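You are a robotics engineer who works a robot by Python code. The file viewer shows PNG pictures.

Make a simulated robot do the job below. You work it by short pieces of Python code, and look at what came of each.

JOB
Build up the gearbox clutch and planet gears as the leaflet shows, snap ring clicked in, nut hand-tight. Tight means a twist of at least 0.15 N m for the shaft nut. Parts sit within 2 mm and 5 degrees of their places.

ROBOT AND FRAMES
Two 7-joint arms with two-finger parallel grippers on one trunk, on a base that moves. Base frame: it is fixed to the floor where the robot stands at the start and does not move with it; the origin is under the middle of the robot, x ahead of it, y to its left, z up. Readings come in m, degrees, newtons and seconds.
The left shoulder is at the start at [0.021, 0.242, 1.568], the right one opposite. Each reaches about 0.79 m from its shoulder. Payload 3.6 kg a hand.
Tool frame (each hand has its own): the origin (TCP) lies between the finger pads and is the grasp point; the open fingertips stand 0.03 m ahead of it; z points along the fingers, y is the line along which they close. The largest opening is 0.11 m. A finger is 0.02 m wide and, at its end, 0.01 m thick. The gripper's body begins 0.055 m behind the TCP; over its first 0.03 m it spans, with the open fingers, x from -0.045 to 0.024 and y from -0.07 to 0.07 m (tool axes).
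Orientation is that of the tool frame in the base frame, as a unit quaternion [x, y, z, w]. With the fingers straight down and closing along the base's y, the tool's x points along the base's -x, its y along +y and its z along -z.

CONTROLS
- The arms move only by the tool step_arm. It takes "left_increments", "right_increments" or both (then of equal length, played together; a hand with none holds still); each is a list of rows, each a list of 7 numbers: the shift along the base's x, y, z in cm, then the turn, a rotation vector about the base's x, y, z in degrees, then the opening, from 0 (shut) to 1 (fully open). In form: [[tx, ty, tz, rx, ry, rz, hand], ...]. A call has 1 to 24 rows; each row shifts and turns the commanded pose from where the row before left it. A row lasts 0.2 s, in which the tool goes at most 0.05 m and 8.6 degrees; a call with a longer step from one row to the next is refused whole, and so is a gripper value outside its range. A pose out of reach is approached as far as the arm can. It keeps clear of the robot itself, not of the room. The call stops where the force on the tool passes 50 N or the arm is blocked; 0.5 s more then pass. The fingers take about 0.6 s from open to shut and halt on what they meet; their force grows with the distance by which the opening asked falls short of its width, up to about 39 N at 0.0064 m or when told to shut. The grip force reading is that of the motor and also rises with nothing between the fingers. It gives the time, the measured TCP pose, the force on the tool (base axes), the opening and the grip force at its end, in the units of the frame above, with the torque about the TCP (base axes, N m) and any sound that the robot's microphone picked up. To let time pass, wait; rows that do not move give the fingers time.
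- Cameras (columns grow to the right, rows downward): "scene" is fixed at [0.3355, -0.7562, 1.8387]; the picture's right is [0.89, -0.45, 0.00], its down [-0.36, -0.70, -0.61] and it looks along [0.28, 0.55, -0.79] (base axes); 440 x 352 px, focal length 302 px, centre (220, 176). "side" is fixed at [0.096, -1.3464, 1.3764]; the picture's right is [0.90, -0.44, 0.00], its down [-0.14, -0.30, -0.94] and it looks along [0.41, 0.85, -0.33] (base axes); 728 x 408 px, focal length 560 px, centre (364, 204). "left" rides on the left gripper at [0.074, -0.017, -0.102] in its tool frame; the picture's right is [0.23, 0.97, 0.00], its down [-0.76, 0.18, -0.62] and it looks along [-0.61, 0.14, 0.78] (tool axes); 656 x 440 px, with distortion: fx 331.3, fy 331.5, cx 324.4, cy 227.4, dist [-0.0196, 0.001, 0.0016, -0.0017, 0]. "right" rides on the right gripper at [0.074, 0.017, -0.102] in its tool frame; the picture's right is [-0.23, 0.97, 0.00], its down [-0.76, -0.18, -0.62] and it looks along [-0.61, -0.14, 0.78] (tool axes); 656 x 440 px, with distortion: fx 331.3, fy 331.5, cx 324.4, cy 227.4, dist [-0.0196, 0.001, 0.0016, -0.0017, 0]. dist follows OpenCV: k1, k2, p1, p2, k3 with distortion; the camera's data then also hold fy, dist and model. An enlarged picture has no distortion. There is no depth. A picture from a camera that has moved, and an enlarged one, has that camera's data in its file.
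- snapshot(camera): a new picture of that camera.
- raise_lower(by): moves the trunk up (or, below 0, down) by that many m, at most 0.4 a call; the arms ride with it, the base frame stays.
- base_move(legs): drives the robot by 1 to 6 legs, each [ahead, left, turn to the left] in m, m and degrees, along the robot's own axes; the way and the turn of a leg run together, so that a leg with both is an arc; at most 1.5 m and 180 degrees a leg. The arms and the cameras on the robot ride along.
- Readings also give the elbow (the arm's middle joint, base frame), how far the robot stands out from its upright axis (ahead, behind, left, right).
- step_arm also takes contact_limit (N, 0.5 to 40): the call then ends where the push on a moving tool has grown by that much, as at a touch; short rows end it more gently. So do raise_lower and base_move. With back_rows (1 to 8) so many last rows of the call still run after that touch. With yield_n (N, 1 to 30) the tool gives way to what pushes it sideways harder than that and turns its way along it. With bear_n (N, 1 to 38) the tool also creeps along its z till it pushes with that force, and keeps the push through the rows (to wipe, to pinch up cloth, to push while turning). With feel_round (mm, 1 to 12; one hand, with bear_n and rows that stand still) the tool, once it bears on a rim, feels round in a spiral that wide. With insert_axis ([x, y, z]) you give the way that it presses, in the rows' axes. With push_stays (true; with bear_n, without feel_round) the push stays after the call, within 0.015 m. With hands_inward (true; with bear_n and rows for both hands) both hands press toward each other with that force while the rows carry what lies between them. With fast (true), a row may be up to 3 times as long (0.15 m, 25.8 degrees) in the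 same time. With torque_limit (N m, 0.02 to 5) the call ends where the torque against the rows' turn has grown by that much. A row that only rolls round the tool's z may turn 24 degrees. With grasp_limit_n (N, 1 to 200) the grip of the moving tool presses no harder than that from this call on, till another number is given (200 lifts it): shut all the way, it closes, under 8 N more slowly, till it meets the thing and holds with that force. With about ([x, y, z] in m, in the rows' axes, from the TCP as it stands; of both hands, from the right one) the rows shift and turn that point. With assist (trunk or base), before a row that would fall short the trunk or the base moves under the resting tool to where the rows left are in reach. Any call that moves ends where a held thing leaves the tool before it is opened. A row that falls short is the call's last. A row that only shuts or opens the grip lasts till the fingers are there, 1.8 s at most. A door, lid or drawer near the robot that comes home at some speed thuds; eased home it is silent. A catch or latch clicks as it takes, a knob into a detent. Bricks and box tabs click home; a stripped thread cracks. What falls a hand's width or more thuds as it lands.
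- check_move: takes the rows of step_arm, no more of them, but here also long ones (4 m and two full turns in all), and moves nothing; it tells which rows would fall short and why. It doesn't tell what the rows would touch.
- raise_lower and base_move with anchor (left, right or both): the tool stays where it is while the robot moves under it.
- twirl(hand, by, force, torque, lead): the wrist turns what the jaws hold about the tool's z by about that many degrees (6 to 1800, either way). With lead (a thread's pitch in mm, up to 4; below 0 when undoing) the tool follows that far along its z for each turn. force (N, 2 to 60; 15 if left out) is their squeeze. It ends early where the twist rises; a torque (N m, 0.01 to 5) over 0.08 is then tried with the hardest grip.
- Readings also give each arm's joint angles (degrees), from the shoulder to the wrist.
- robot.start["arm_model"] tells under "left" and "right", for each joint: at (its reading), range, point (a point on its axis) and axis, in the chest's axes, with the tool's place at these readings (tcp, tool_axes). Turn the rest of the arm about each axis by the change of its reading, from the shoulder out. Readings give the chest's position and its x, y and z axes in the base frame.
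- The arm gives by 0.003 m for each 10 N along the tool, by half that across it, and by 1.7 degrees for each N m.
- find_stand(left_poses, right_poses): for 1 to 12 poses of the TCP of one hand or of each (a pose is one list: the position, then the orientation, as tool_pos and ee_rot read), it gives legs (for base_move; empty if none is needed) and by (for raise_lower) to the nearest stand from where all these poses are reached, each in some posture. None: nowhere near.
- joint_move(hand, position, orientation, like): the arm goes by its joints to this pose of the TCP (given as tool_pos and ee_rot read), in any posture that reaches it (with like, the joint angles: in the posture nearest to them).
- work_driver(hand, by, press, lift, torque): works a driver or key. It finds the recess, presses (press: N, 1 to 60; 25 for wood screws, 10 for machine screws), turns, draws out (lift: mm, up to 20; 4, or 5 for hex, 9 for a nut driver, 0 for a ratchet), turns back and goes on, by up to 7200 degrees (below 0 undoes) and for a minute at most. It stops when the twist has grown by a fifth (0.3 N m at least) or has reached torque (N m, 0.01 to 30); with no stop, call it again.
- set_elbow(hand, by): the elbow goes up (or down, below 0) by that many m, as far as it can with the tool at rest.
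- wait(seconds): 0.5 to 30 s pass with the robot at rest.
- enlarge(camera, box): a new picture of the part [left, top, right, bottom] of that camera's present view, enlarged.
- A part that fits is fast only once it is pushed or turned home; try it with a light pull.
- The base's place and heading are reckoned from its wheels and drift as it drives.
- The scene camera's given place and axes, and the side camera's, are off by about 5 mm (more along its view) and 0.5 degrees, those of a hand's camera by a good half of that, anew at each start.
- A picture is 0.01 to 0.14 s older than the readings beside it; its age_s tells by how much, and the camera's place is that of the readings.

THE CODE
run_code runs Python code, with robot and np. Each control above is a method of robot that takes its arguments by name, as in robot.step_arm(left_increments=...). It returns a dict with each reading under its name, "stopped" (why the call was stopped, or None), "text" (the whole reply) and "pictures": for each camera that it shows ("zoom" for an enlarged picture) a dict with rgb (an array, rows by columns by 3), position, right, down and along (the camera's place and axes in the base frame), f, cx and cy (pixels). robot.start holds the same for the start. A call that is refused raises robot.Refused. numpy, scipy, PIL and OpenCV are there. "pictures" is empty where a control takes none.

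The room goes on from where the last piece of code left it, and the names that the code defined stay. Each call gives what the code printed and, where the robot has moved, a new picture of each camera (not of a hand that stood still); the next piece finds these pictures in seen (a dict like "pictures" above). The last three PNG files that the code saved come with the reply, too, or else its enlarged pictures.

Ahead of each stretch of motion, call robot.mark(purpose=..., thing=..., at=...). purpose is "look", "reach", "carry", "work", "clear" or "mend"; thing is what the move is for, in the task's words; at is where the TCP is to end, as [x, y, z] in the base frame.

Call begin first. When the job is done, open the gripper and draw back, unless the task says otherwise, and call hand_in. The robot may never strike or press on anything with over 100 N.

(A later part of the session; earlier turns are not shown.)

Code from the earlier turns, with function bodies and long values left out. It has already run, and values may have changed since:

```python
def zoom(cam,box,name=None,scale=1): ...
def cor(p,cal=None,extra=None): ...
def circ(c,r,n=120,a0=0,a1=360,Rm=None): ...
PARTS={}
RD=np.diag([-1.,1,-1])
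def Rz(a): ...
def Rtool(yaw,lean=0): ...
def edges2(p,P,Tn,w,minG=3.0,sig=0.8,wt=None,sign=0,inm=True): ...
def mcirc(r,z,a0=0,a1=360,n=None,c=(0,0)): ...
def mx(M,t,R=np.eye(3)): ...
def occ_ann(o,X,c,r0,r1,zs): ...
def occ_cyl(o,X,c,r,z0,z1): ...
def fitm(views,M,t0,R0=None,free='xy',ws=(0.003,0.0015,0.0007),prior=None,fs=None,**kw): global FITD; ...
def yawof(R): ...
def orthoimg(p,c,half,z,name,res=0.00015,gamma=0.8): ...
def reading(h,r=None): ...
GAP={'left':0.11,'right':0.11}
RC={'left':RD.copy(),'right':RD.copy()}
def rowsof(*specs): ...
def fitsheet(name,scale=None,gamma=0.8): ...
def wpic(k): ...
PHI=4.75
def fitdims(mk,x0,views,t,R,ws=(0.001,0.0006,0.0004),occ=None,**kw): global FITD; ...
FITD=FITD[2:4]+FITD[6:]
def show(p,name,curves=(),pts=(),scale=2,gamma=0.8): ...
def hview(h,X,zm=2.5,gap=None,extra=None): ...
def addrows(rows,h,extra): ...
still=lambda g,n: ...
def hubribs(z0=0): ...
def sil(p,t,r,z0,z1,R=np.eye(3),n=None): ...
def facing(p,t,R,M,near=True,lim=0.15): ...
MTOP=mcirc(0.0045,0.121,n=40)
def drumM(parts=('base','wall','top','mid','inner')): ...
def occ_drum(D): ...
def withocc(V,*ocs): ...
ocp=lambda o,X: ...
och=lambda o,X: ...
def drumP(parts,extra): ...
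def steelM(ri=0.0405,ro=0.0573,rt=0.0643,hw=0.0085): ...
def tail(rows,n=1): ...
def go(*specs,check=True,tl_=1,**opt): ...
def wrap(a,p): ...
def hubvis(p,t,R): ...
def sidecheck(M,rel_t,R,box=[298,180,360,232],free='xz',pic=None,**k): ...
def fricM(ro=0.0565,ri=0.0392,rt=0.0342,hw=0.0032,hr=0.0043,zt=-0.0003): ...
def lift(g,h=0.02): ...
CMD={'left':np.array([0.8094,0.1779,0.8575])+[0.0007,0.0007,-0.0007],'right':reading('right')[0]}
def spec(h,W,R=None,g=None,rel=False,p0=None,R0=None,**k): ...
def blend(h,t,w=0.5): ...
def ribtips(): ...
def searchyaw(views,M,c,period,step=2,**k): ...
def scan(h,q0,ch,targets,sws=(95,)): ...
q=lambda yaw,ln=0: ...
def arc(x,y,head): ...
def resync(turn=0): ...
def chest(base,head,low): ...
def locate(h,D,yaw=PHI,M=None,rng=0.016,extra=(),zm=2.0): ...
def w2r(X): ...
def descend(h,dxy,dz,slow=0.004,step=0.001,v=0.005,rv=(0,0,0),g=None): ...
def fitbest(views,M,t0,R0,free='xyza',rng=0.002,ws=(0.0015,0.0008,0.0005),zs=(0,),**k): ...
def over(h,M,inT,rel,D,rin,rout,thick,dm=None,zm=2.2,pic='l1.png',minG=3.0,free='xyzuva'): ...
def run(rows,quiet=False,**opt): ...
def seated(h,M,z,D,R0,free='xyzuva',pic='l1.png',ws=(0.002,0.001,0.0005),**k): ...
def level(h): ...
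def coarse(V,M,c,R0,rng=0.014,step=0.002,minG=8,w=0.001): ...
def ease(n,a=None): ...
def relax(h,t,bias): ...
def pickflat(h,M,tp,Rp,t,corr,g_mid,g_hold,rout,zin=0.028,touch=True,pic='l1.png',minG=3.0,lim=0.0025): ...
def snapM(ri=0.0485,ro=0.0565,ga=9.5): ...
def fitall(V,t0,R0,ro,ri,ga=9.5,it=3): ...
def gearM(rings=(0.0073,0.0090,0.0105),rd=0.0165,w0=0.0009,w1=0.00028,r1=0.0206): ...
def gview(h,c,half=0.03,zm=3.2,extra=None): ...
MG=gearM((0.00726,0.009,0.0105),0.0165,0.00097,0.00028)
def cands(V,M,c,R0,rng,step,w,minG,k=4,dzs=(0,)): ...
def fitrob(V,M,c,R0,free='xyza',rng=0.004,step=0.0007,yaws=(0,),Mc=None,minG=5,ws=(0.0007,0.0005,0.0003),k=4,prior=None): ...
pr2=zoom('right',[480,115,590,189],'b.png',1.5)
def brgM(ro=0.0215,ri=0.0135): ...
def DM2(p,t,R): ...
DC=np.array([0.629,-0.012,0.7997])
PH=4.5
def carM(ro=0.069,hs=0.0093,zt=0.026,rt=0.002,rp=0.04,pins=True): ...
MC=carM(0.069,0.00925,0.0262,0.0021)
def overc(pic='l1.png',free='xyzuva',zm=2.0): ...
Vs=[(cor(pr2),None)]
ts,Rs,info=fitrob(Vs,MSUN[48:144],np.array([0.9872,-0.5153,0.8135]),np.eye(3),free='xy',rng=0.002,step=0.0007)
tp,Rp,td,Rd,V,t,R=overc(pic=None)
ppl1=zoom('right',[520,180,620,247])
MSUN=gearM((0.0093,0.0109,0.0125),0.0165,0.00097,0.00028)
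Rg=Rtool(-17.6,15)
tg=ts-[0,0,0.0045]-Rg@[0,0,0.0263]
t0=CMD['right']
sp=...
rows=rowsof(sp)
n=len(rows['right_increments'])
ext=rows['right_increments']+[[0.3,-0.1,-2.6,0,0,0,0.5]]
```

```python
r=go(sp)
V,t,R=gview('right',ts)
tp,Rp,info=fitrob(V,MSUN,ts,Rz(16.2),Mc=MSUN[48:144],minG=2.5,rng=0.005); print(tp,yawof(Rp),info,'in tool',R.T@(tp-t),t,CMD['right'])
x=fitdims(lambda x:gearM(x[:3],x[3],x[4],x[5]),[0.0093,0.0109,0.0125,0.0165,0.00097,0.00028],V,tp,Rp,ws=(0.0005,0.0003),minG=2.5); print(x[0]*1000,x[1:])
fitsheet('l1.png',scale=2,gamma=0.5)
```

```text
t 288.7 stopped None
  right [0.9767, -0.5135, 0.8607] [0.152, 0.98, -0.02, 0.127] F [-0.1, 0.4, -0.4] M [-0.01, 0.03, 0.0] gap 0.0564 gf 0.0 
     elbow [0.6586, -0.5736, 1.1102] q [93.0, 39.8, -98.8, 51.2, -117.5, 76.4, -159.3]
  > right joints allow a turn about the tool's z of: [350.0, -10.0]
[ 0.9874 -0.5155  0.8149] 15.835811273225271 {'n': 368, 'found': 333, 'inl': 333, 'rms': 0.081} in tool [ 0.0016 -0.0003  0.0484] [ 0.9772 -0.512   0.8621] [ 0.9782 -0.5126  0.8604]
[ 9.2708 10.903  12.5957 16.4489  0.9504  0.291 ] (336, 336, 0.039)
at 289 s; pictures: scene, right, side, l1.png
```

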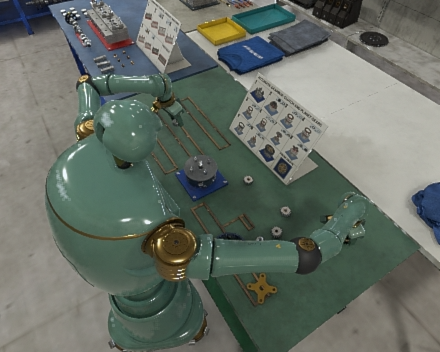

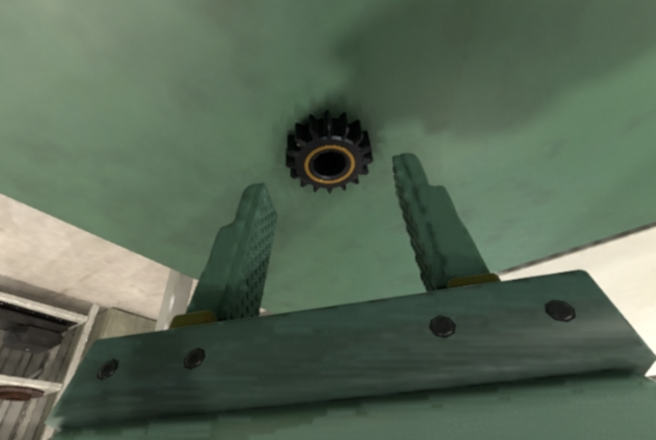

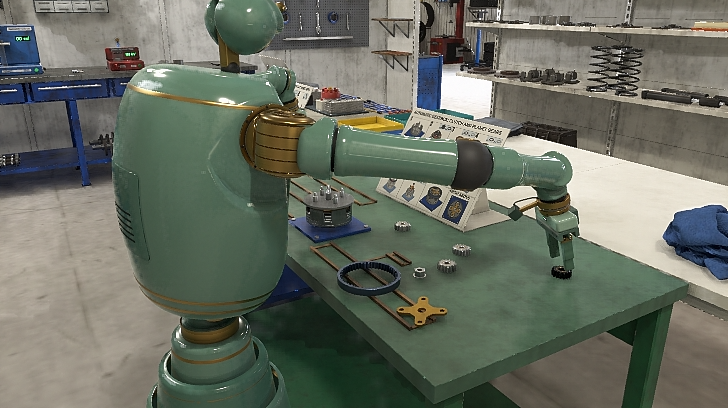

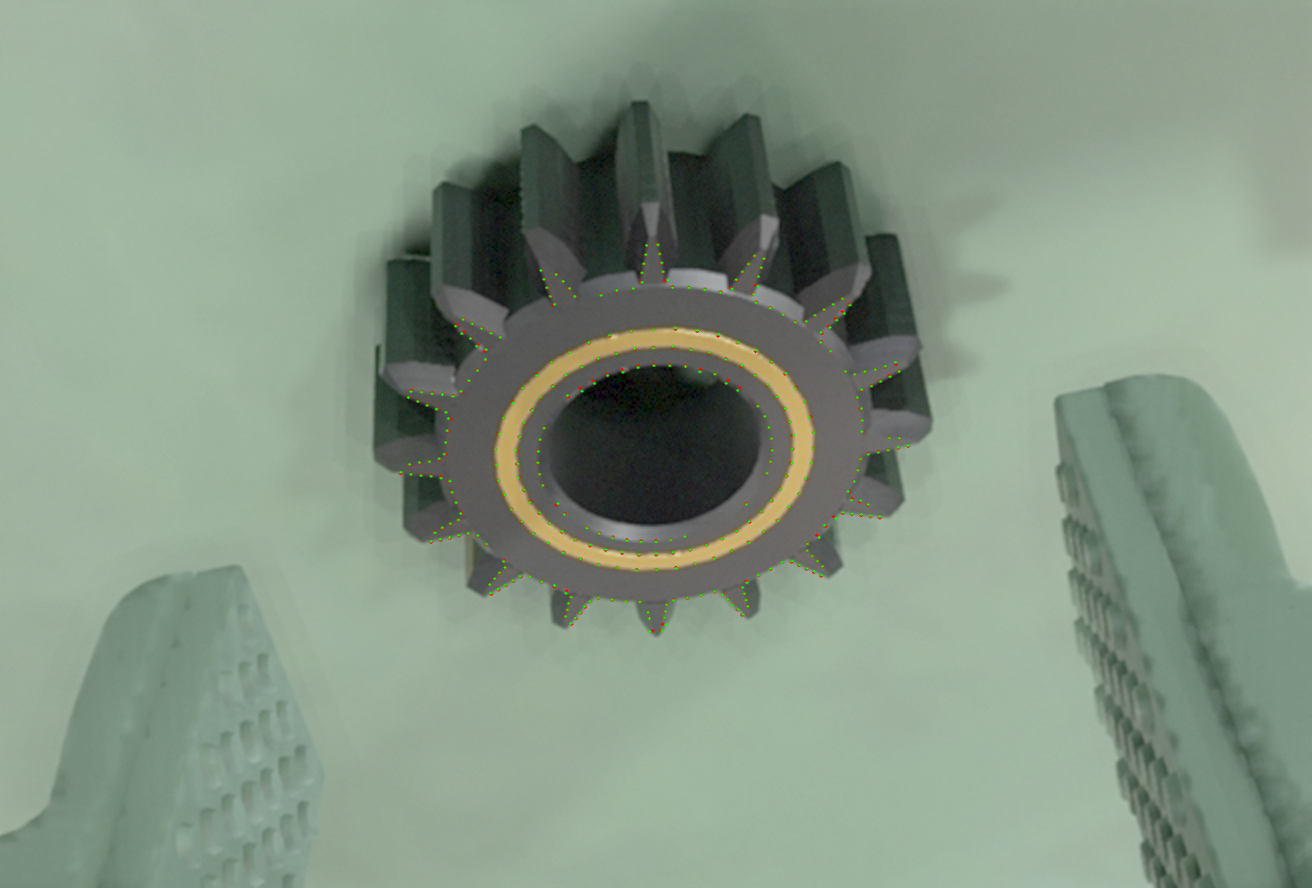

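```python
MSUN=gearM((0.0093,0.01092,0.01262),0.0165,0.00096,0.00029)
def pickgear(h,M,tp,Rp,t,lean,minG=5,zg=0.0263):
    y0=yawof(RC[h]@RD); yaw=y0+((yawof(Rp)-11.25-y0+11.25)%22.5-11.25)
    Rg=Rtool(yaw,lean); goal=tp-[0,0,0.0045]-Rg@[0,0,zg]; d=goal-t
    res_=0.5*(t+reading(h)[0])-CMD[h]; print('move',d,'residual',res_,'yaw',yaw)
    r=go(spec(h,[d+0.5*np.clip(res_,-0.003,0.003)*[1,1,0.5]],rel=True,R=Rg,g=0.051,n=5))
    V,t,R=gview(h,tp)
    tp,Rp,info=fitrob(V,M,tp,Rp,Mc=M[48:144],minG=minG); off=R.T@(tp-[0,0,0.0045]-t); print('before',tp,yawof(Rp),info,'in tool',off,yawof(R@RD))
    if info['inl']<220 or abs(off[0])>0.002 or abs(off[1])>0.002 or not zg-0.0025<off[2]<zg+0.002: fitsheet('l1.png',gamma=0.6); print('NOT GRIPPED'); return None
    dy=R[:,1]*off[1]*100*0.8
    r=run({h+'_increments':[[dy[0],dy[1],0,0,0,0,0.0455/0.11]]+still(0.042,1)+still(0.038,2)+lift(0.038)})
    V,t,R=gview(h,tp+[0,0,0.02])
    tp,Rp,info=fitrob(V,M,t+R@[off[0],0,off[2]]+[0,0,0.0045],Rp,free='xyzuva',rng=0.002,Mc=M[48:144],minG=minG); print('held',tp,yawof(Rp),np.degrees(Rp[:2,2]),info,'in tool',R.T@(tp-t),yawof(R@RD)); fitsheet('l1.png',scale=1.3,gamma=0.6)
    return (R.T@(tp-t),R.T@Rp)
HR=pickgear('right',MSUN,tp,Rp,t,15,minG=2.5)
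```

```text
move [ 0.0038 -0.0014 -0.0263] residual [-0.0013 -0.0002  0.001 ] yaw -17.91418872677473
t 290.2 stopped None
  right [0.9815, -0.5139, 0.8364] [0.152, 0.98, -0.02, 0.127] F [0.9, -0.4, 0.6] M [0.03, 0.0, 0.04] gap 0.0515 gf 0.2 
     elbow [0.6602, -0.556, 1.0956] q [89.8, 37.4, -98.0, 46.0, -116.2, 73.3, -160.6]
  > right joints allow a turn about the tool's z of: [350.0, -10.0]
before [ 0.9879 -0.5161  0.8157] 15.83473696678116 {'n': 368, 'found': 345, 'inl': 345, 'rms': 0.068} in tool [-0.0004  0.0003  0.0271] -17.850309519639428
t 292.7 stopped None
  right [0.9806, -0.5144, 0.854] [0.152, 0.98, -0.02, 0.127] F [-0.3, 0.1, -1.3] M [0.04, 0.02, 0.02] gap 0.0429 gf 23.3 
     elbow [0.6605, -0.5649, 1.1082] q [92.2, 38.6, -98.6, 48.5, -116.7, 75.5, -160.5]
  > right joints allow a turn about the tool's z of: [350.0, -10.0]
held [ 0.9871 -0.5165  0.8335] 15.891849196227817 [0.4071 0.0105] {'n': 368, 'found': 341, 'inl': 341, 'rms': 0.063} in tool [-0.0017 -0.0002  0.0224] -17.764743831268035
at 293 s; pictures: scene, right, side, l1.png
```

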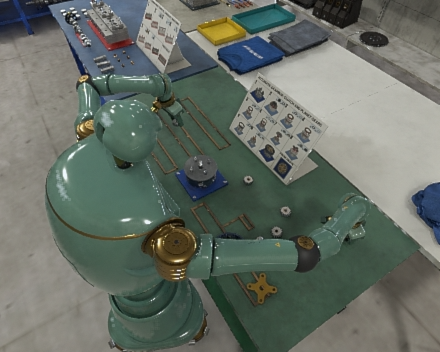

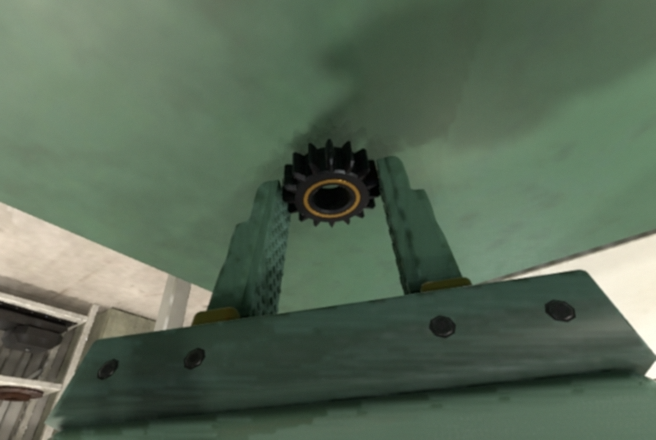

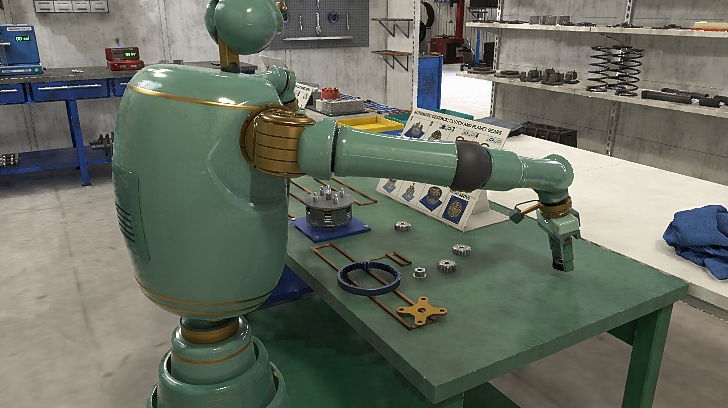

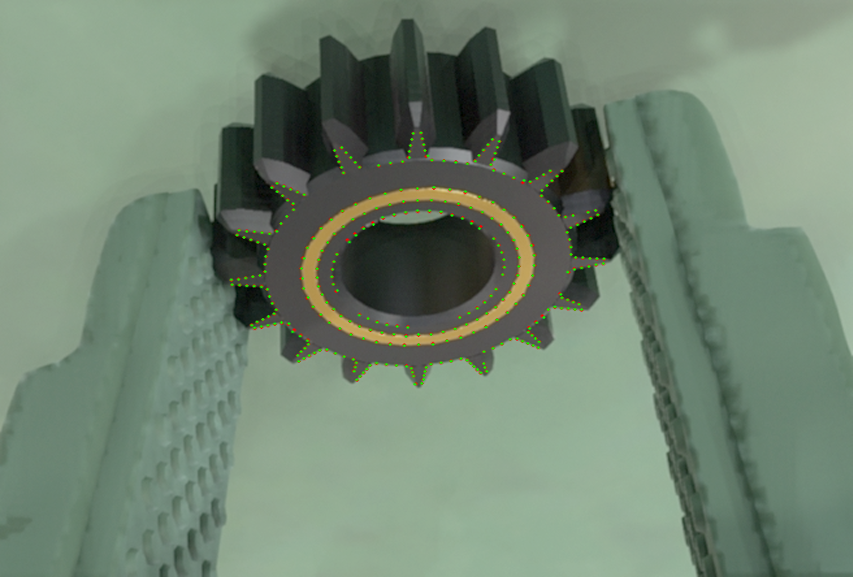

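```python
ZC=0.0803
def toolfor(H,c,yaw):
    Rg=Rz(yaw)@H[1].T; return np.array(c)-Rg@H[0],Rg
MCz=MC.copy(); MCz[:,2]+=ZC
MCo=MCz[np.linalg.norm(MCz[:,:2],axis=1)>0.02]
def DM3(p,t,R): return np.vstack([drumM(('base','top'))(p,t,R),MCo])
def occ_asm(D):
    def oc(o,X):
        r=(X[:,2]<D[2]+0.07)&(occ_ann(o,X,D,0,0.0705,D[2]+np.array([0.074,0.0803]))|occ_cyl(o,X,D,0.064,D[2]+0.024,D[2]+0.070))
        rad=np.linalg.norm(X[:,:2]-D[:2],axis=1)
        r|=(rad>0.0085)&(X[:,2]<D[2]+0.119)&occ_cyl(o,X,D,0.008,D[2]+0.082,D[2]+0.121)
        for k in range(4):
            c=D+Rz(PH+90*k)@[0.04,0,0]; r|=(np.linalg.norm(X[:,:2]-c[:2],axis=1)>0.0065)&(X[:,2]<D[2]+0.105)&occ_cyl(o,X,c,0.0062,D[2]+0.082,D[2]+0.106)
        return r
    return oc
def overg(h,M,H,minG=5,pic='l1.png',others=(),dm=None,zm=2.0,rout=0.023,thick=0.014):
    t,R=reading(h); c=t+R@H[0]
    V,t,R=hview(h,np.vstack([circ(DC+[0,0,0.08],0.085),circ(c,0.03)]),zm)
    c=t+R@H[0]; Rp=R@H[1]; oa=occ_asm(DC)
    tp,Rp,info=fitm(withocc(V,oa),M,c,Rp,free='xyzuva',ws=(0.0006,0.0004),minG=minG); print('part',tp,'yaw %.2f'%yawof(Rp),'tilt',np.degrees(Rp[:2,2]).round(2),info['inl'],info['found'],'slip',(R.T@(tp-c)*1000).round(2)); F1=list(FITD)
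    ocp=lambda o,X:(X[:,2]<c[2])&occ_cyl(o,X,c,rout,c[2]-thick,c[2])
    oo=[(lambda o,X,q_=q_:(X[:,2]<DC[2]+0.093)&occ_cyl(o,X,DC+q_,0.023,DC[2]+0.081,DC[2]+0.0945)) for q_ in others]
    td,Rd,info=fitbest(withocc(V,ocp,oa,*oo),dm or DM3,DC,Rz(PH),minG=3.0); print('drum',td,'yaw %.2f'%yawof(Rd),info['inl'],info['found'],info['rms'])
    globals()['FITD']=[(p,np.vstack([a,b]),np.vstack([m,n])) for (p,a,m),(q_,b,n) in zip(F1,FITD)]
    if pic: fitsheet(pic,gamma=0.7)
    print('part - drum',((tp-td)*1000).round(2),'rigid',((c-td)*1000).round(2),'yaw diff %.2f'%(yawof(Rp)-yawof(Rd)),'tool',t,'cmd',CMD[h])
    return tp,Rp,td,Rd,V,t,R
DCR=np.array([0.6288,-0.0128,0.7995]); DC=np.array([0.6288,-0.012,0.8002])
tg,Rg=toolfor(HR,DCR+[0,0,0.1425],PH); print(tg,yawof(Rg@RD))
robot.mark(purpose='carry',thing='sun gear',at=[float(tg[0]),float(tg[1]),float(tg[2]-0.048)])
t0=CMD['right']
r=go(spec('right',[[t0[0]-0.04,t0[1]+0.05,0.90],[0.69,-0.11,tg[2]+0.006],tg],R=Rg,rad=0.04,v=0.04))
tp,Rp,td,Rd,V,t,R=overg('right',MSUN,HR,minG=2.5)
```

```text
[ 0.6224 -0.009   0.9632] -29.19193609991324
t 297.5 stopped None
  right [0.6217, -0.0097, 0.963] [0.248, 0.96, -0.034, 0.126] F [0.8, 0.2, -1.2] M [0.02, 0.04, -0.01] gap 0.0429 gf 23.5 
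     elbow [0.6357, -0.2654, 1.1706] q [104.6, -18.4, -95.0, 79.8, -134.4, 117.4, -83.0]
  > right joints allow a turn about the tool's z of: [270.0, -100.0]
part [ 0.6284 -0.013   0.9432] yaw 4.59 tilt [0.28 0.1 ] 598 616 slip [ 0.13  0.01 -0.19]
drum [ 0.6296 -0.0119  0.8014] yaw 4.80 234 275 0.129
part - drum [ -1.15  -1.05 141.8 ] rigid [ -1.    -1.14 141.66] yaw diff -0.21 tool [ 0.6222 -0.0092  0.9643] cmd [ 0.6224 -0.009   0.9632]
at 297 s; pictures: scene, right, side, l1.png
```

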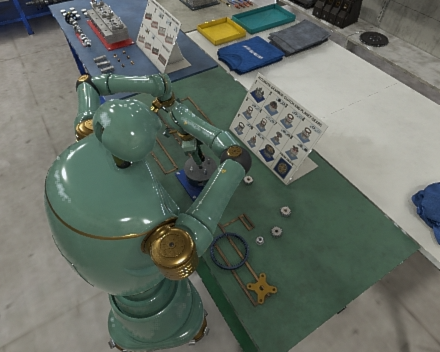

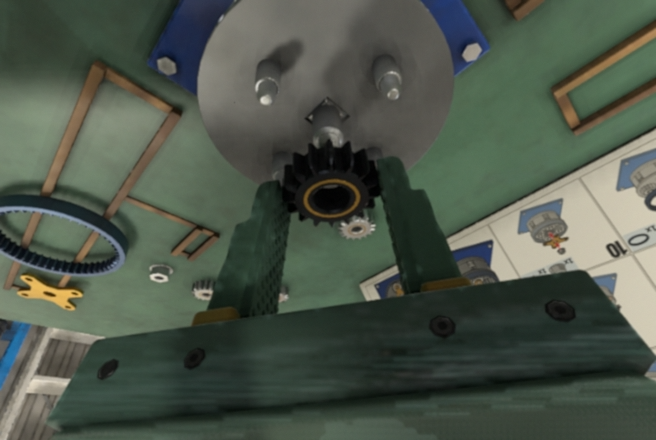

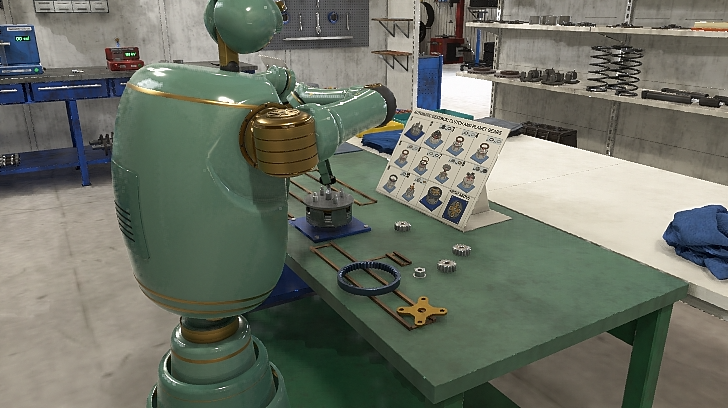

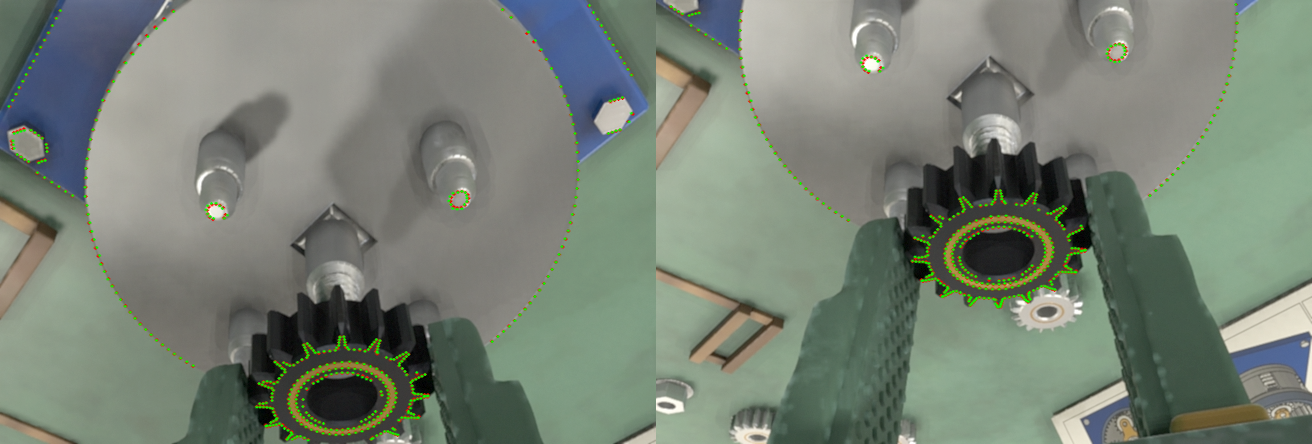

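```python
r=run(tail(descend('right',(0.0004,0.0007),-0.024,slow=0.004,step=0.002,v=0.005),1),contact_limit=4)
tp,Rp,td,Rd,V,t,R=overg('right',MSUN,HR,minG=2.5)
def shafttop(h,td):
    V,t,R=gview(h,td+[0,0,0.121],zm=4)
    ts_,Rs_,info=fitm([(V[0][0],None)],MTOP,td,np.eye(3),free='xy',ws=(0.0012,0.0006,0.0004),minG=5); return ts_,info,V
ts_,info,V1=shafttop('right',td); print('part - shaft',(tp-ts_)*1000,info); fitsheet('a.png',scale=1.3)
```

```text
t 299.0 stopped None
  right [0.6219, -0.0092, 0.94] [0.247, 0.96, -0.033, 0.126] F [-0.1, -1.1, -1.0] M [0.01, 0.01, 0.02] gap 0.0429 gf 23.7 
     elbow [0.6388, -0.266, 1.1524] q [101.4, -18.5, -96.1, 79.7, -136.9, 116.4, -82.2]
  > right joints allow a turn about the tool's z of: [270.0, -100.0]
part [ 0.6282 -0.0117  0.9177] yaw 4.71 tilt [0.04 0.11] 301 305 slip [ 0.01 -0.02  0.04]
drum [ 0.6293 -0.0108  0.7993] yaw 4.80 202 230 0.126
part - drum [ -1.06  -0.9  118.39] rigid [ -1.05  -0.89 118.43] yaw diff -0.09 tool [ 0.6218 -0.0079  0.9389] cmd [ 0.6228 -0.0083  0.9392]
part - shaft [ -0.1769  -0.5307 118.393 ] {'n': 40, 'found': 39, 'inl': 39, 'rms': 0.033, 'd': array([-0.89, -0.37,  0.  ,  0.  ,  0.  ,  0.  ]), 'sd': array([0.07, 0.07])}
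at 299 s; pictures: scene, right, side, l1.png, a.png
```

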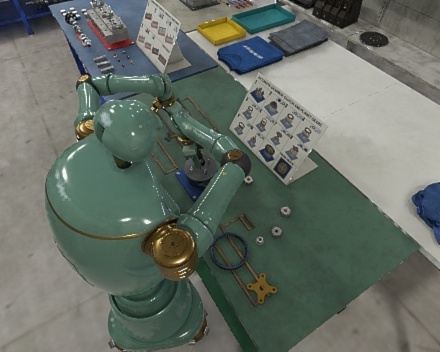

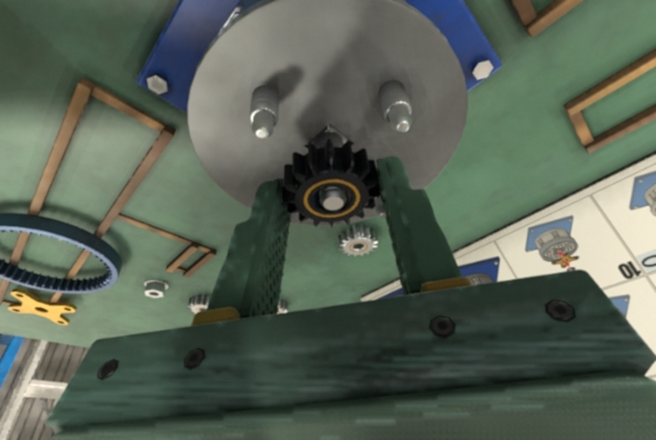

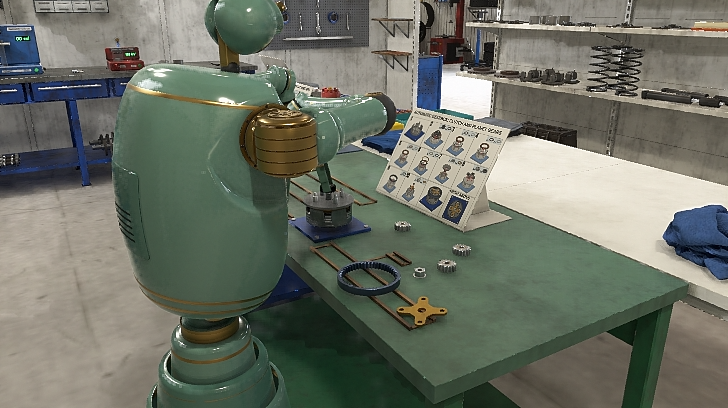

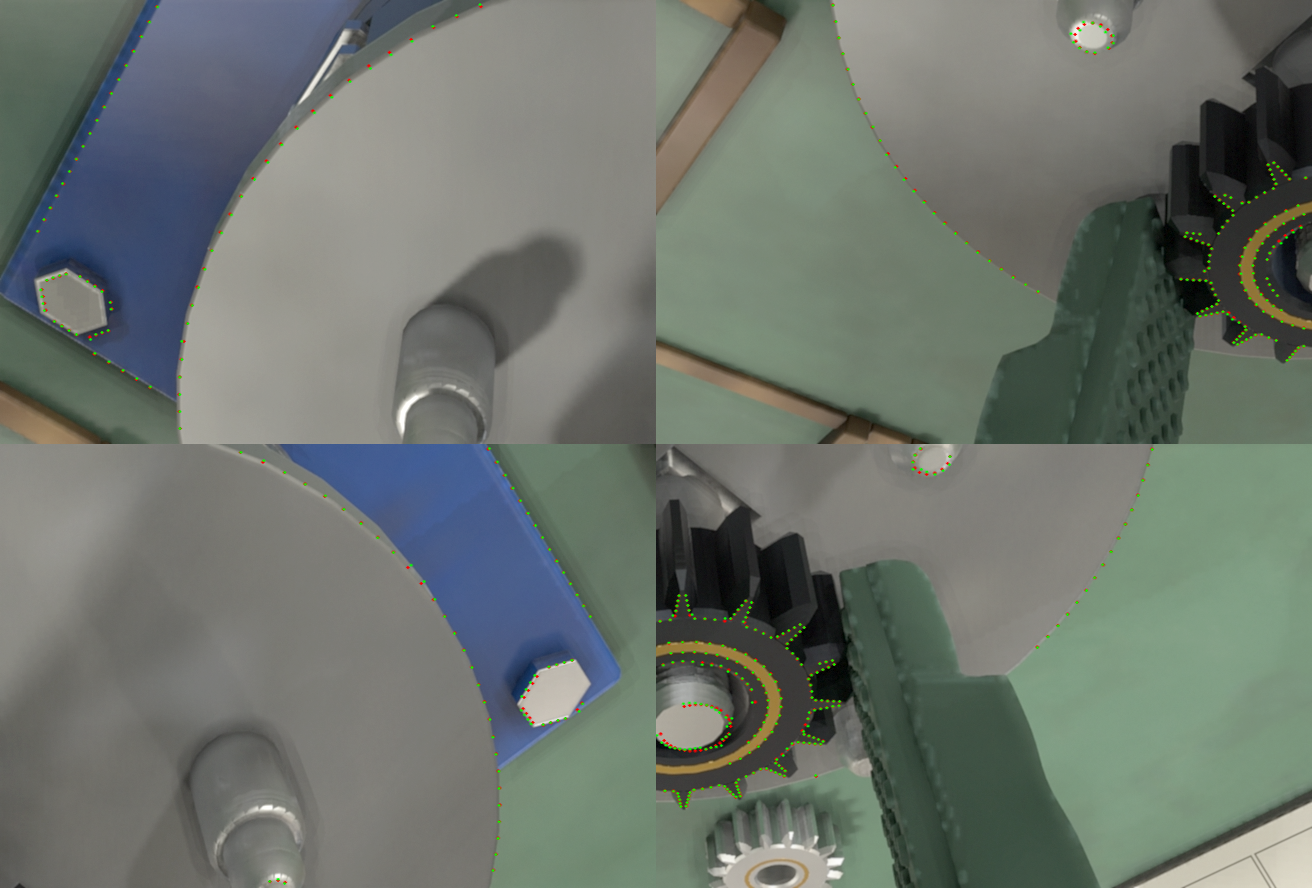

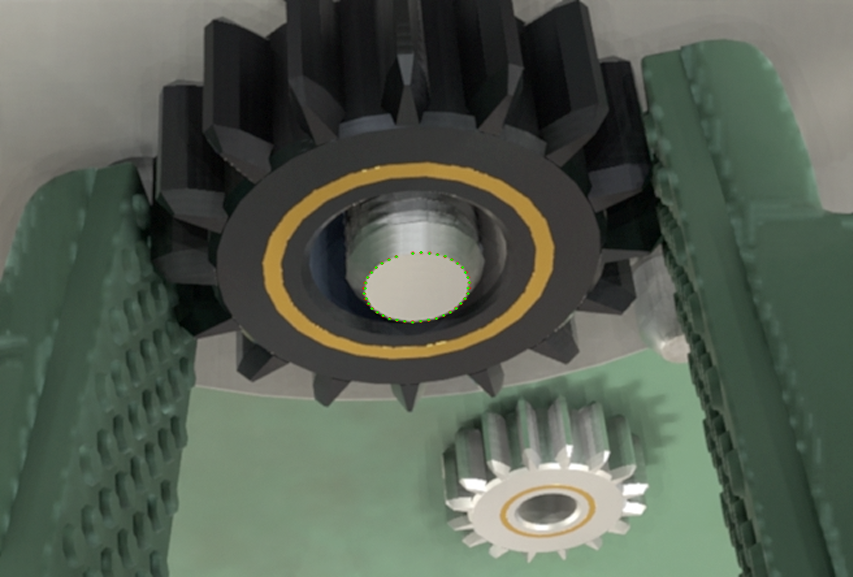

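```python
r=run(descend('right',(0.0003,0.0005),-0.0275,slow=0.007,step=0.00125,v=0.002),contact_limit=5)
tp,Rp,td,Rd,V,t,R=overg('right',MSUN,HR,minG=2.5,zm=1.8)
zoom('side',[305,180,353,210],'s.png',1.4)
```

```text
t 300.4 stopped stopped in row 5 (right hand): the force on the tool changed by as much as was asked; the commanded pose now lies on the row's line, as far along as the tool got
  right [0.6232, -0.0085, 0.9362] [0.247, 0.96, -0.034, 0.127] F [1.0, -1.3, 0.1] M [-0.05, -0.04, -0.04] gap 0.0429 gf 23.2 
     elbow [0.638, -0.2678, 1.1499] q [101.1, -18.7, -96.6, 79.1, -136.8, 116.0, -82.2]
  > right joints allow a turn about the tool's z of: [270.0, -100.0]
  > stopped in row 5 (right hand): the force on the tool changed by as much as was asked; the commanded pose now lies on the row's line, as far along as the tool got
part [ 0.6293 -0.0122  0.9162] yaw 4.58 tilt [0.31 0.14] 291 297 slip [ 0.12 -0.   -0.16]
drum [ 0.6292 -0.0119  0.801 ] yaw 4.83 184 235 0.138
part - drum [  0.07  -0.29 115.11] rigid [  0.2   -0.36 114.98] yaw diff -0.25 tool [ 0.623  -0.0084  0.9372] cmd [ 0.6229 -0.008   0.9362]
at 300 s; pictures: scene, right, side, l1.png, s.png
```

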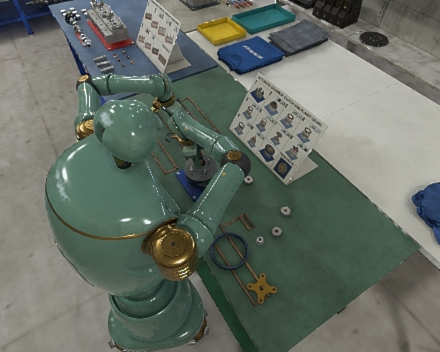

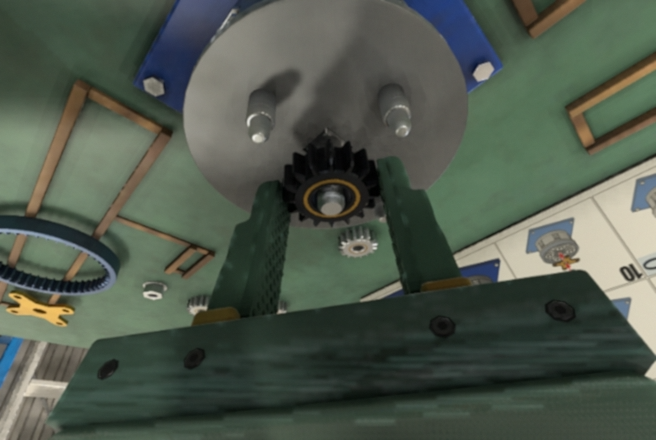

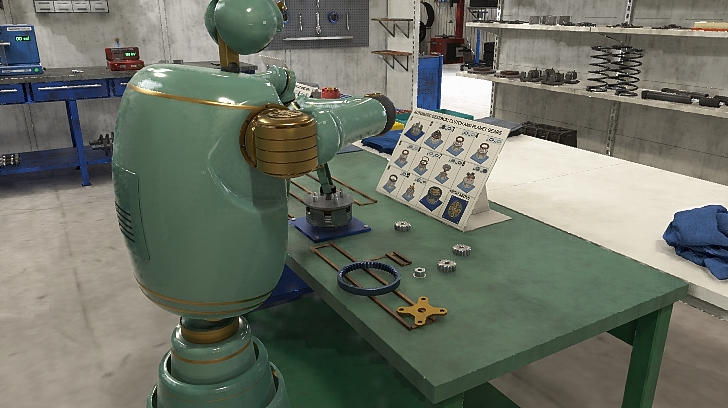

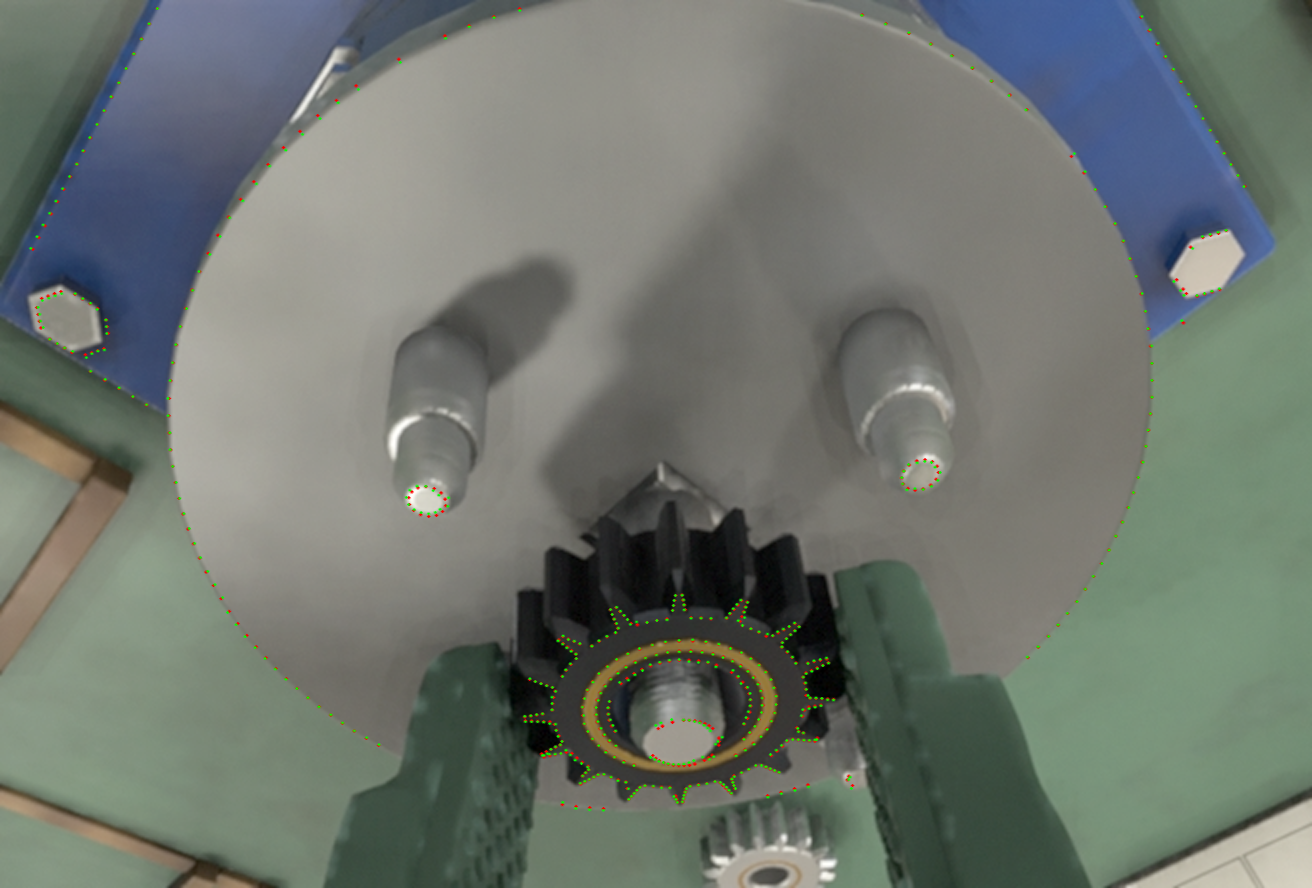

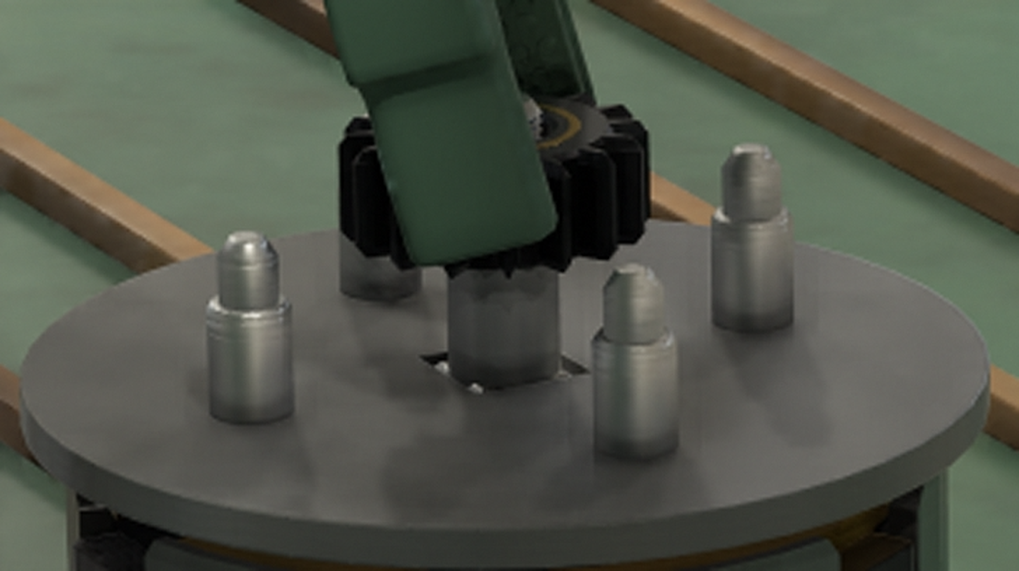

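```python
V,t,R=gview('right',tp,zm=4)
shocc=lambda o,X:occ_cyl(o,X,td,0.0065,td[2]+0.112,td[2]+0.121)
tp,Rp,info=fitm(withocc(V,shocc),MSUN,tp,Rp,free='xyzuva',ws=(0.0005,0.0003),minG=2.5); print(tp,np.degrees(Rp[:2,2]),info)
p=V[0][0]
for zt in(0.1205,0.121,0.122):
    ts_,Rs_,info=fitm([(p,None)],MTOP,td+[0,0,zt-0.121],np.eye(3),free='xy',ws=(0.0012,0.0006,0.0004),minG=5); print(zt,'part - shaft',(tp-ts_)*1000,info['inl'])
ts_,Rs_,info=fitm([(p,None)],lambda p,t,R:np.vstack([MTOP,sil(p,t,0.006,0.114,0.1185,R,8)]),td,np.eye(3),free='xyz',ws=(0.0012,0.0006,0.0004),minG=3); print('part - shaft',(tp-ts_)*1000,info); fitsheet('a.png',scale=1.6,gamma=0.6)
sp=cor(zoom('side',[317,186,341,200],'s.png',1.6))
print(MTOP[0])
```

```text
[ 0.6294 -0.0123  0.916 ] [0.1125 0.1797] {'n': 340, 'found': 313, 'inl': 313, 'rms': 0.055, 'd': array([ 0.1 , -0.09, -0.17, -0.03, -0.2 ,  0.04]), 'sd': array([0.19, 0.15, 0.21, 0.16, 0.16, 0.11])}
0.1205 part - shaft [  0.3981   0.3207 115.4345] 39
0.121 part - shaft [  0.8704  -0.0499 114.9345] 39
0.122 part - shaft [  0.6335  -0.2902 113.9345] 20
part - shaft [ -0.1836   0.7603 116.0422] {'n': 56, 'found': 55, 'inl': 55, 'rms': 0.043, 'd': array([ 0.35, -1.14, -1.11,  0.  ,  0.  ,  0.  ]), 'sd': array([0.7 , 0.54, 0.74])}
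[ 0.0045  0.      0.121  -0.      1.      0.    ]
at 300 s; pictures: a.png, s.png
```

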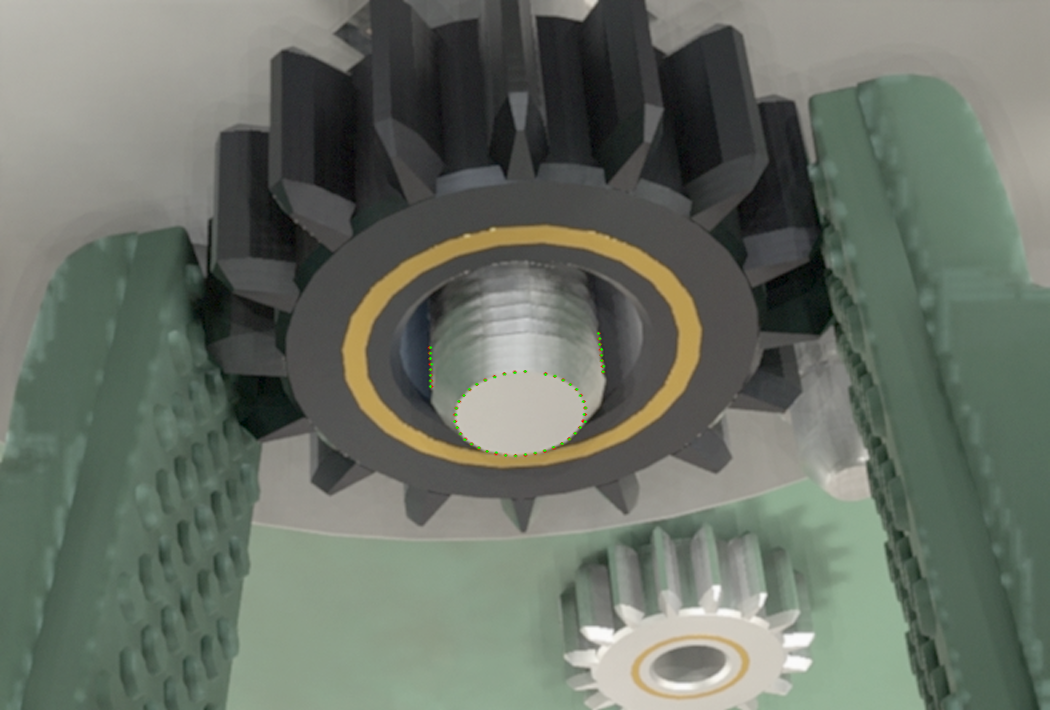

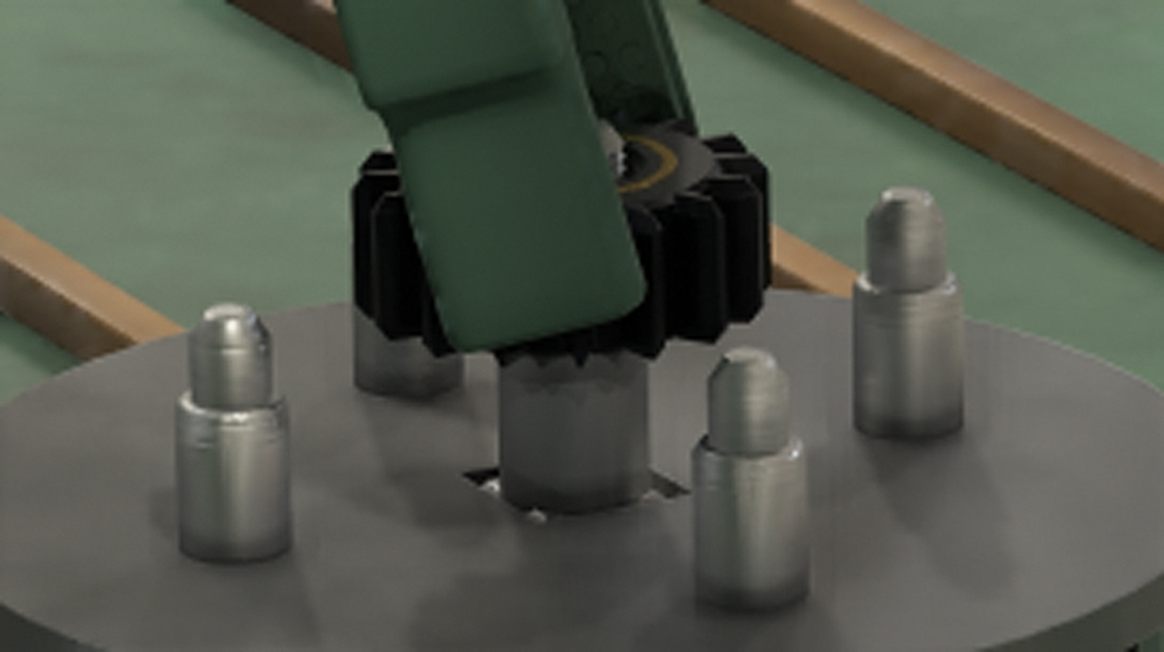

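```python
g=GAP['right']
rows=[[0.04,-0.07,0,0,0,0,g/0.11]]+[[0,0,-0.1,0,0,0,g/0.11]]*4+[[0,0,-0.3,0,0,0,g/0.11]]*5+[[0,0,-0.12,0,0,0,g/0.11]]*6
r=run({'right_increments':rows},contact_limit=8)
tp,Rp,td,Rd,V,t,R=overg('right',MSUN,HR,minG=2.5,zm=1.8,pic=None)
zoom('side',[305,180,353,210],'s.png',1.4)
```

```text
t 303.6 stopped stopped in row 13 (right hand): the force on the tool changed by as much as was asked; the commanded pose now lies on the row's line, as far along as the tool got
  right [0.623, -0.0091, 0.9166] [0.248, 0.96, -0.035, 0.127] F [2.4, -3.4, -1.2] M [-0.04, -0.08, 0.0] gap 0.0429 gf 23.7 
     elbow [0.6389, -0.2651, 1.1407] q [99.0, -18.8, -98.3, 78.8, -137.5, 114.0, -80.8]
  > right joints allow a turn about the tool's z of: [260.0, -100.0]
  > stopped in row 13 (right hand): the force on the tool changed by as much as was asked; the commanded pose now lies on the row's line, as far along as the tool got
part [ 0.6296 -0.0129  0.8951] yaw 4.64 tilt [0.41 0.05] 267 269 slip [ 0.   -0.01 -0.01]
drum [ 0.6294 -0.0118  0.7997] yaw 4.81 209 252 0.129
part - drum [ 0.22 -1.14 95.46] rigid [ 0.23 -1.13 95.45] yaw diff -0.17 tool [ 0.6232 -0.0091  0.9163] cmd [ 0.6233 -0.0087  0.9166]
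at 304 s; pictures: scene, right, side, s.png
```

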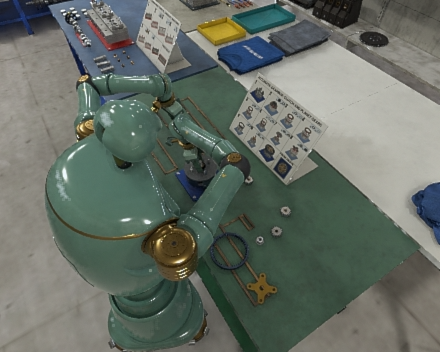

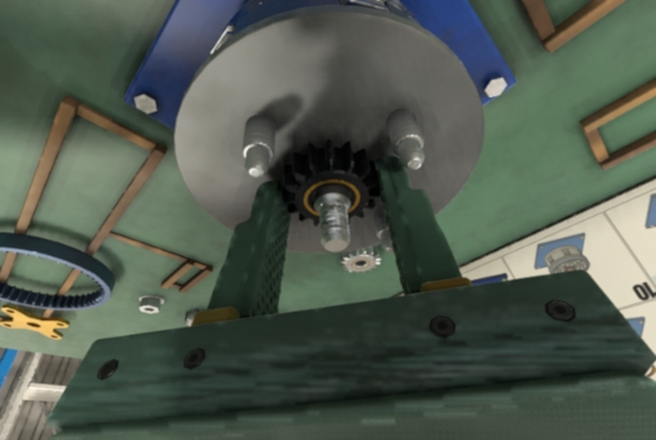

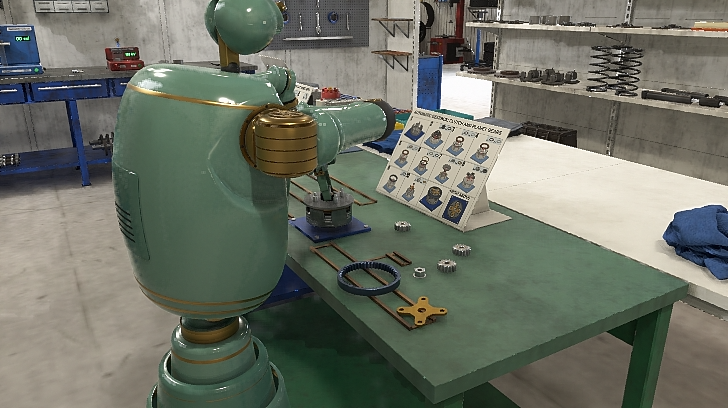

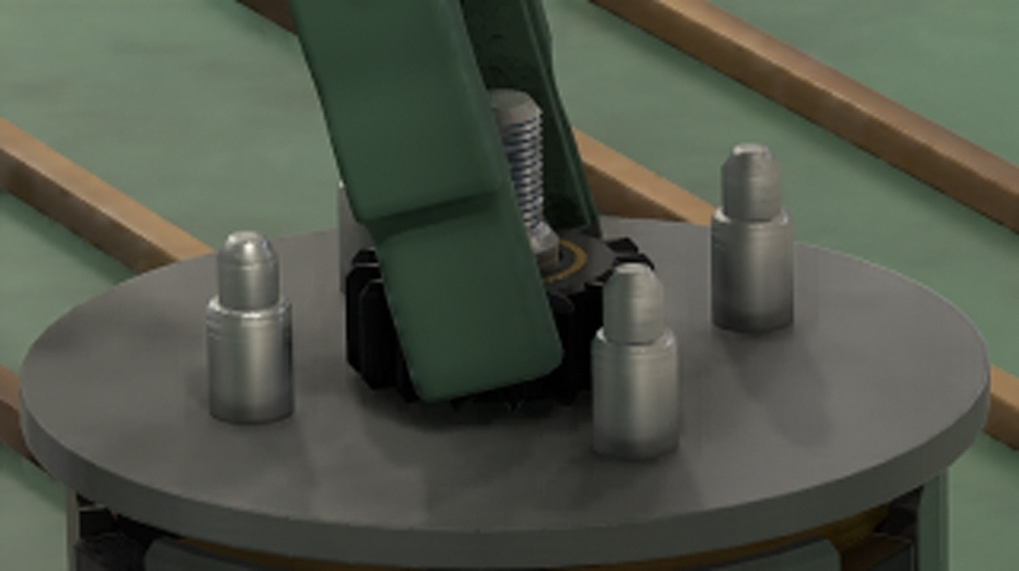

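```python
robot.mark(purpose='clear',thing='sun gear',at=[0.62,-0.01,0.968])
r=run({'right_increments':[[0.02,-0.03,0,0,0,0,0.0495/0.11]]+still(0.0495,2)})
V,t,R=hview('right',circ(DC+[0,0,0.08],0.085),1.8); oa=occ_asm(DC)
td,Rd,info=fitbest(withocc(V,oa,lambda o,X:(X[:,2]<DC[2]+0.093)&occ_cyl(o,X,DC,0.023,DC[2]+0.081,DC[2]+0.0945)),DM3,DC,Rz(PH),minG=3.0)
V,t,R=gview('right',td+[0,0,0.0945],extra=oa)
tp,Rp,info=fitrob(V,MSUN,td+[0,0,0.0945],Rz(PH),free='xyzuva',Mc=MSUN[48:144],minG=2.5,rng=0.002); print('sun',(tp-td)*1000,yawof(Rp)-yawof(Rd),np.degrees(Rp[:2,2]),info)
zoom('side',[305,180,353,210],'s.png',1.4)
PL={}
for nm,box_s,box_c in[('pl1',[385,216,421,236],[234,169,264,193]),('pl2',[444,240,480,260],[270,200,300,224]),('pl3',[429,256,465,276],[261,220,291,244])]:
    VV=[(cor(zoom('side',box_s)),None),(cor(zoom('scene',box_c)),None)]
    c=PARTS[nm].copy(); c[2]=0.8165
    t1,R1,info=fitrob(VV[1:],MG[48:144],c,np.eye(3),free='xy',rng=0.004,step=0.001,ws=(0.001,0.0007),minG=3)
    best=None
    for a in np.arange(0,22.5,2.5):
        t2,R2,info=fitm(VV,MG,t1,Rz(a),free='xyza',ws=(0.0008,0.0005),minG=4)
        if best is None or info['inl']>best[2]['inl']: best=(t2,R2,info)
    PL[nm]=(w2r(best[0]),(yawof(best[1])+PH-PHI)%22.5); print(nm,PL[nm],best[2]['inl'],best[2]['found'])
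t2,R2,info=fitrob([(cor(ppl1),None)],MG,PL['pl1'][0],Rz(PL['pl1'][1]),Mc=MG[48:144],yaws=(-3,0,3)); print(t2,yawof(R2),info)
```

```text
t 304.3 stopped None
  right [0.6225, -0.008, 0.9168] [0.248, 0.96, -0.035, 0.127] F [0.1, 0.4, 0.2] M [0.01, 0.02, -0.01] gap 0.0498 gf 0.1 
     elbow [0.6389, -0.2651, 1.1407] q [99.0, -18.9, -98.3, 78.8, -137.5, 114.0, -80.7]
  > right joints allow a turn about the tool's z of: [260.0, -100.0]
sun [ 0.2826 -1.1641 95.4637] -0.07244205450258612 [ 0.2303 -0.12  ] {'n': 284, 'found': 268, 'inl': 268, 'rms': 0.068}
pl1 (array([ 0.8029, -0.1132,  0.8152]), 18.54101051642199) 544 597
pl2 (array([ 0.8548, -0.3146,  0.8151]), 16.592893622753316) 563 635
pl3 (array([ 0.7723, -0.3737,  0.8148]), 17.2512786689804) 482 589
[ 0.805  -0.1171  0.8129] 18.484012514816452 {'n': 368, 'found': 283, 'inl': 283, 'rms': 0.049}
at 304 s; pictures: scene, right, side, s.png
```

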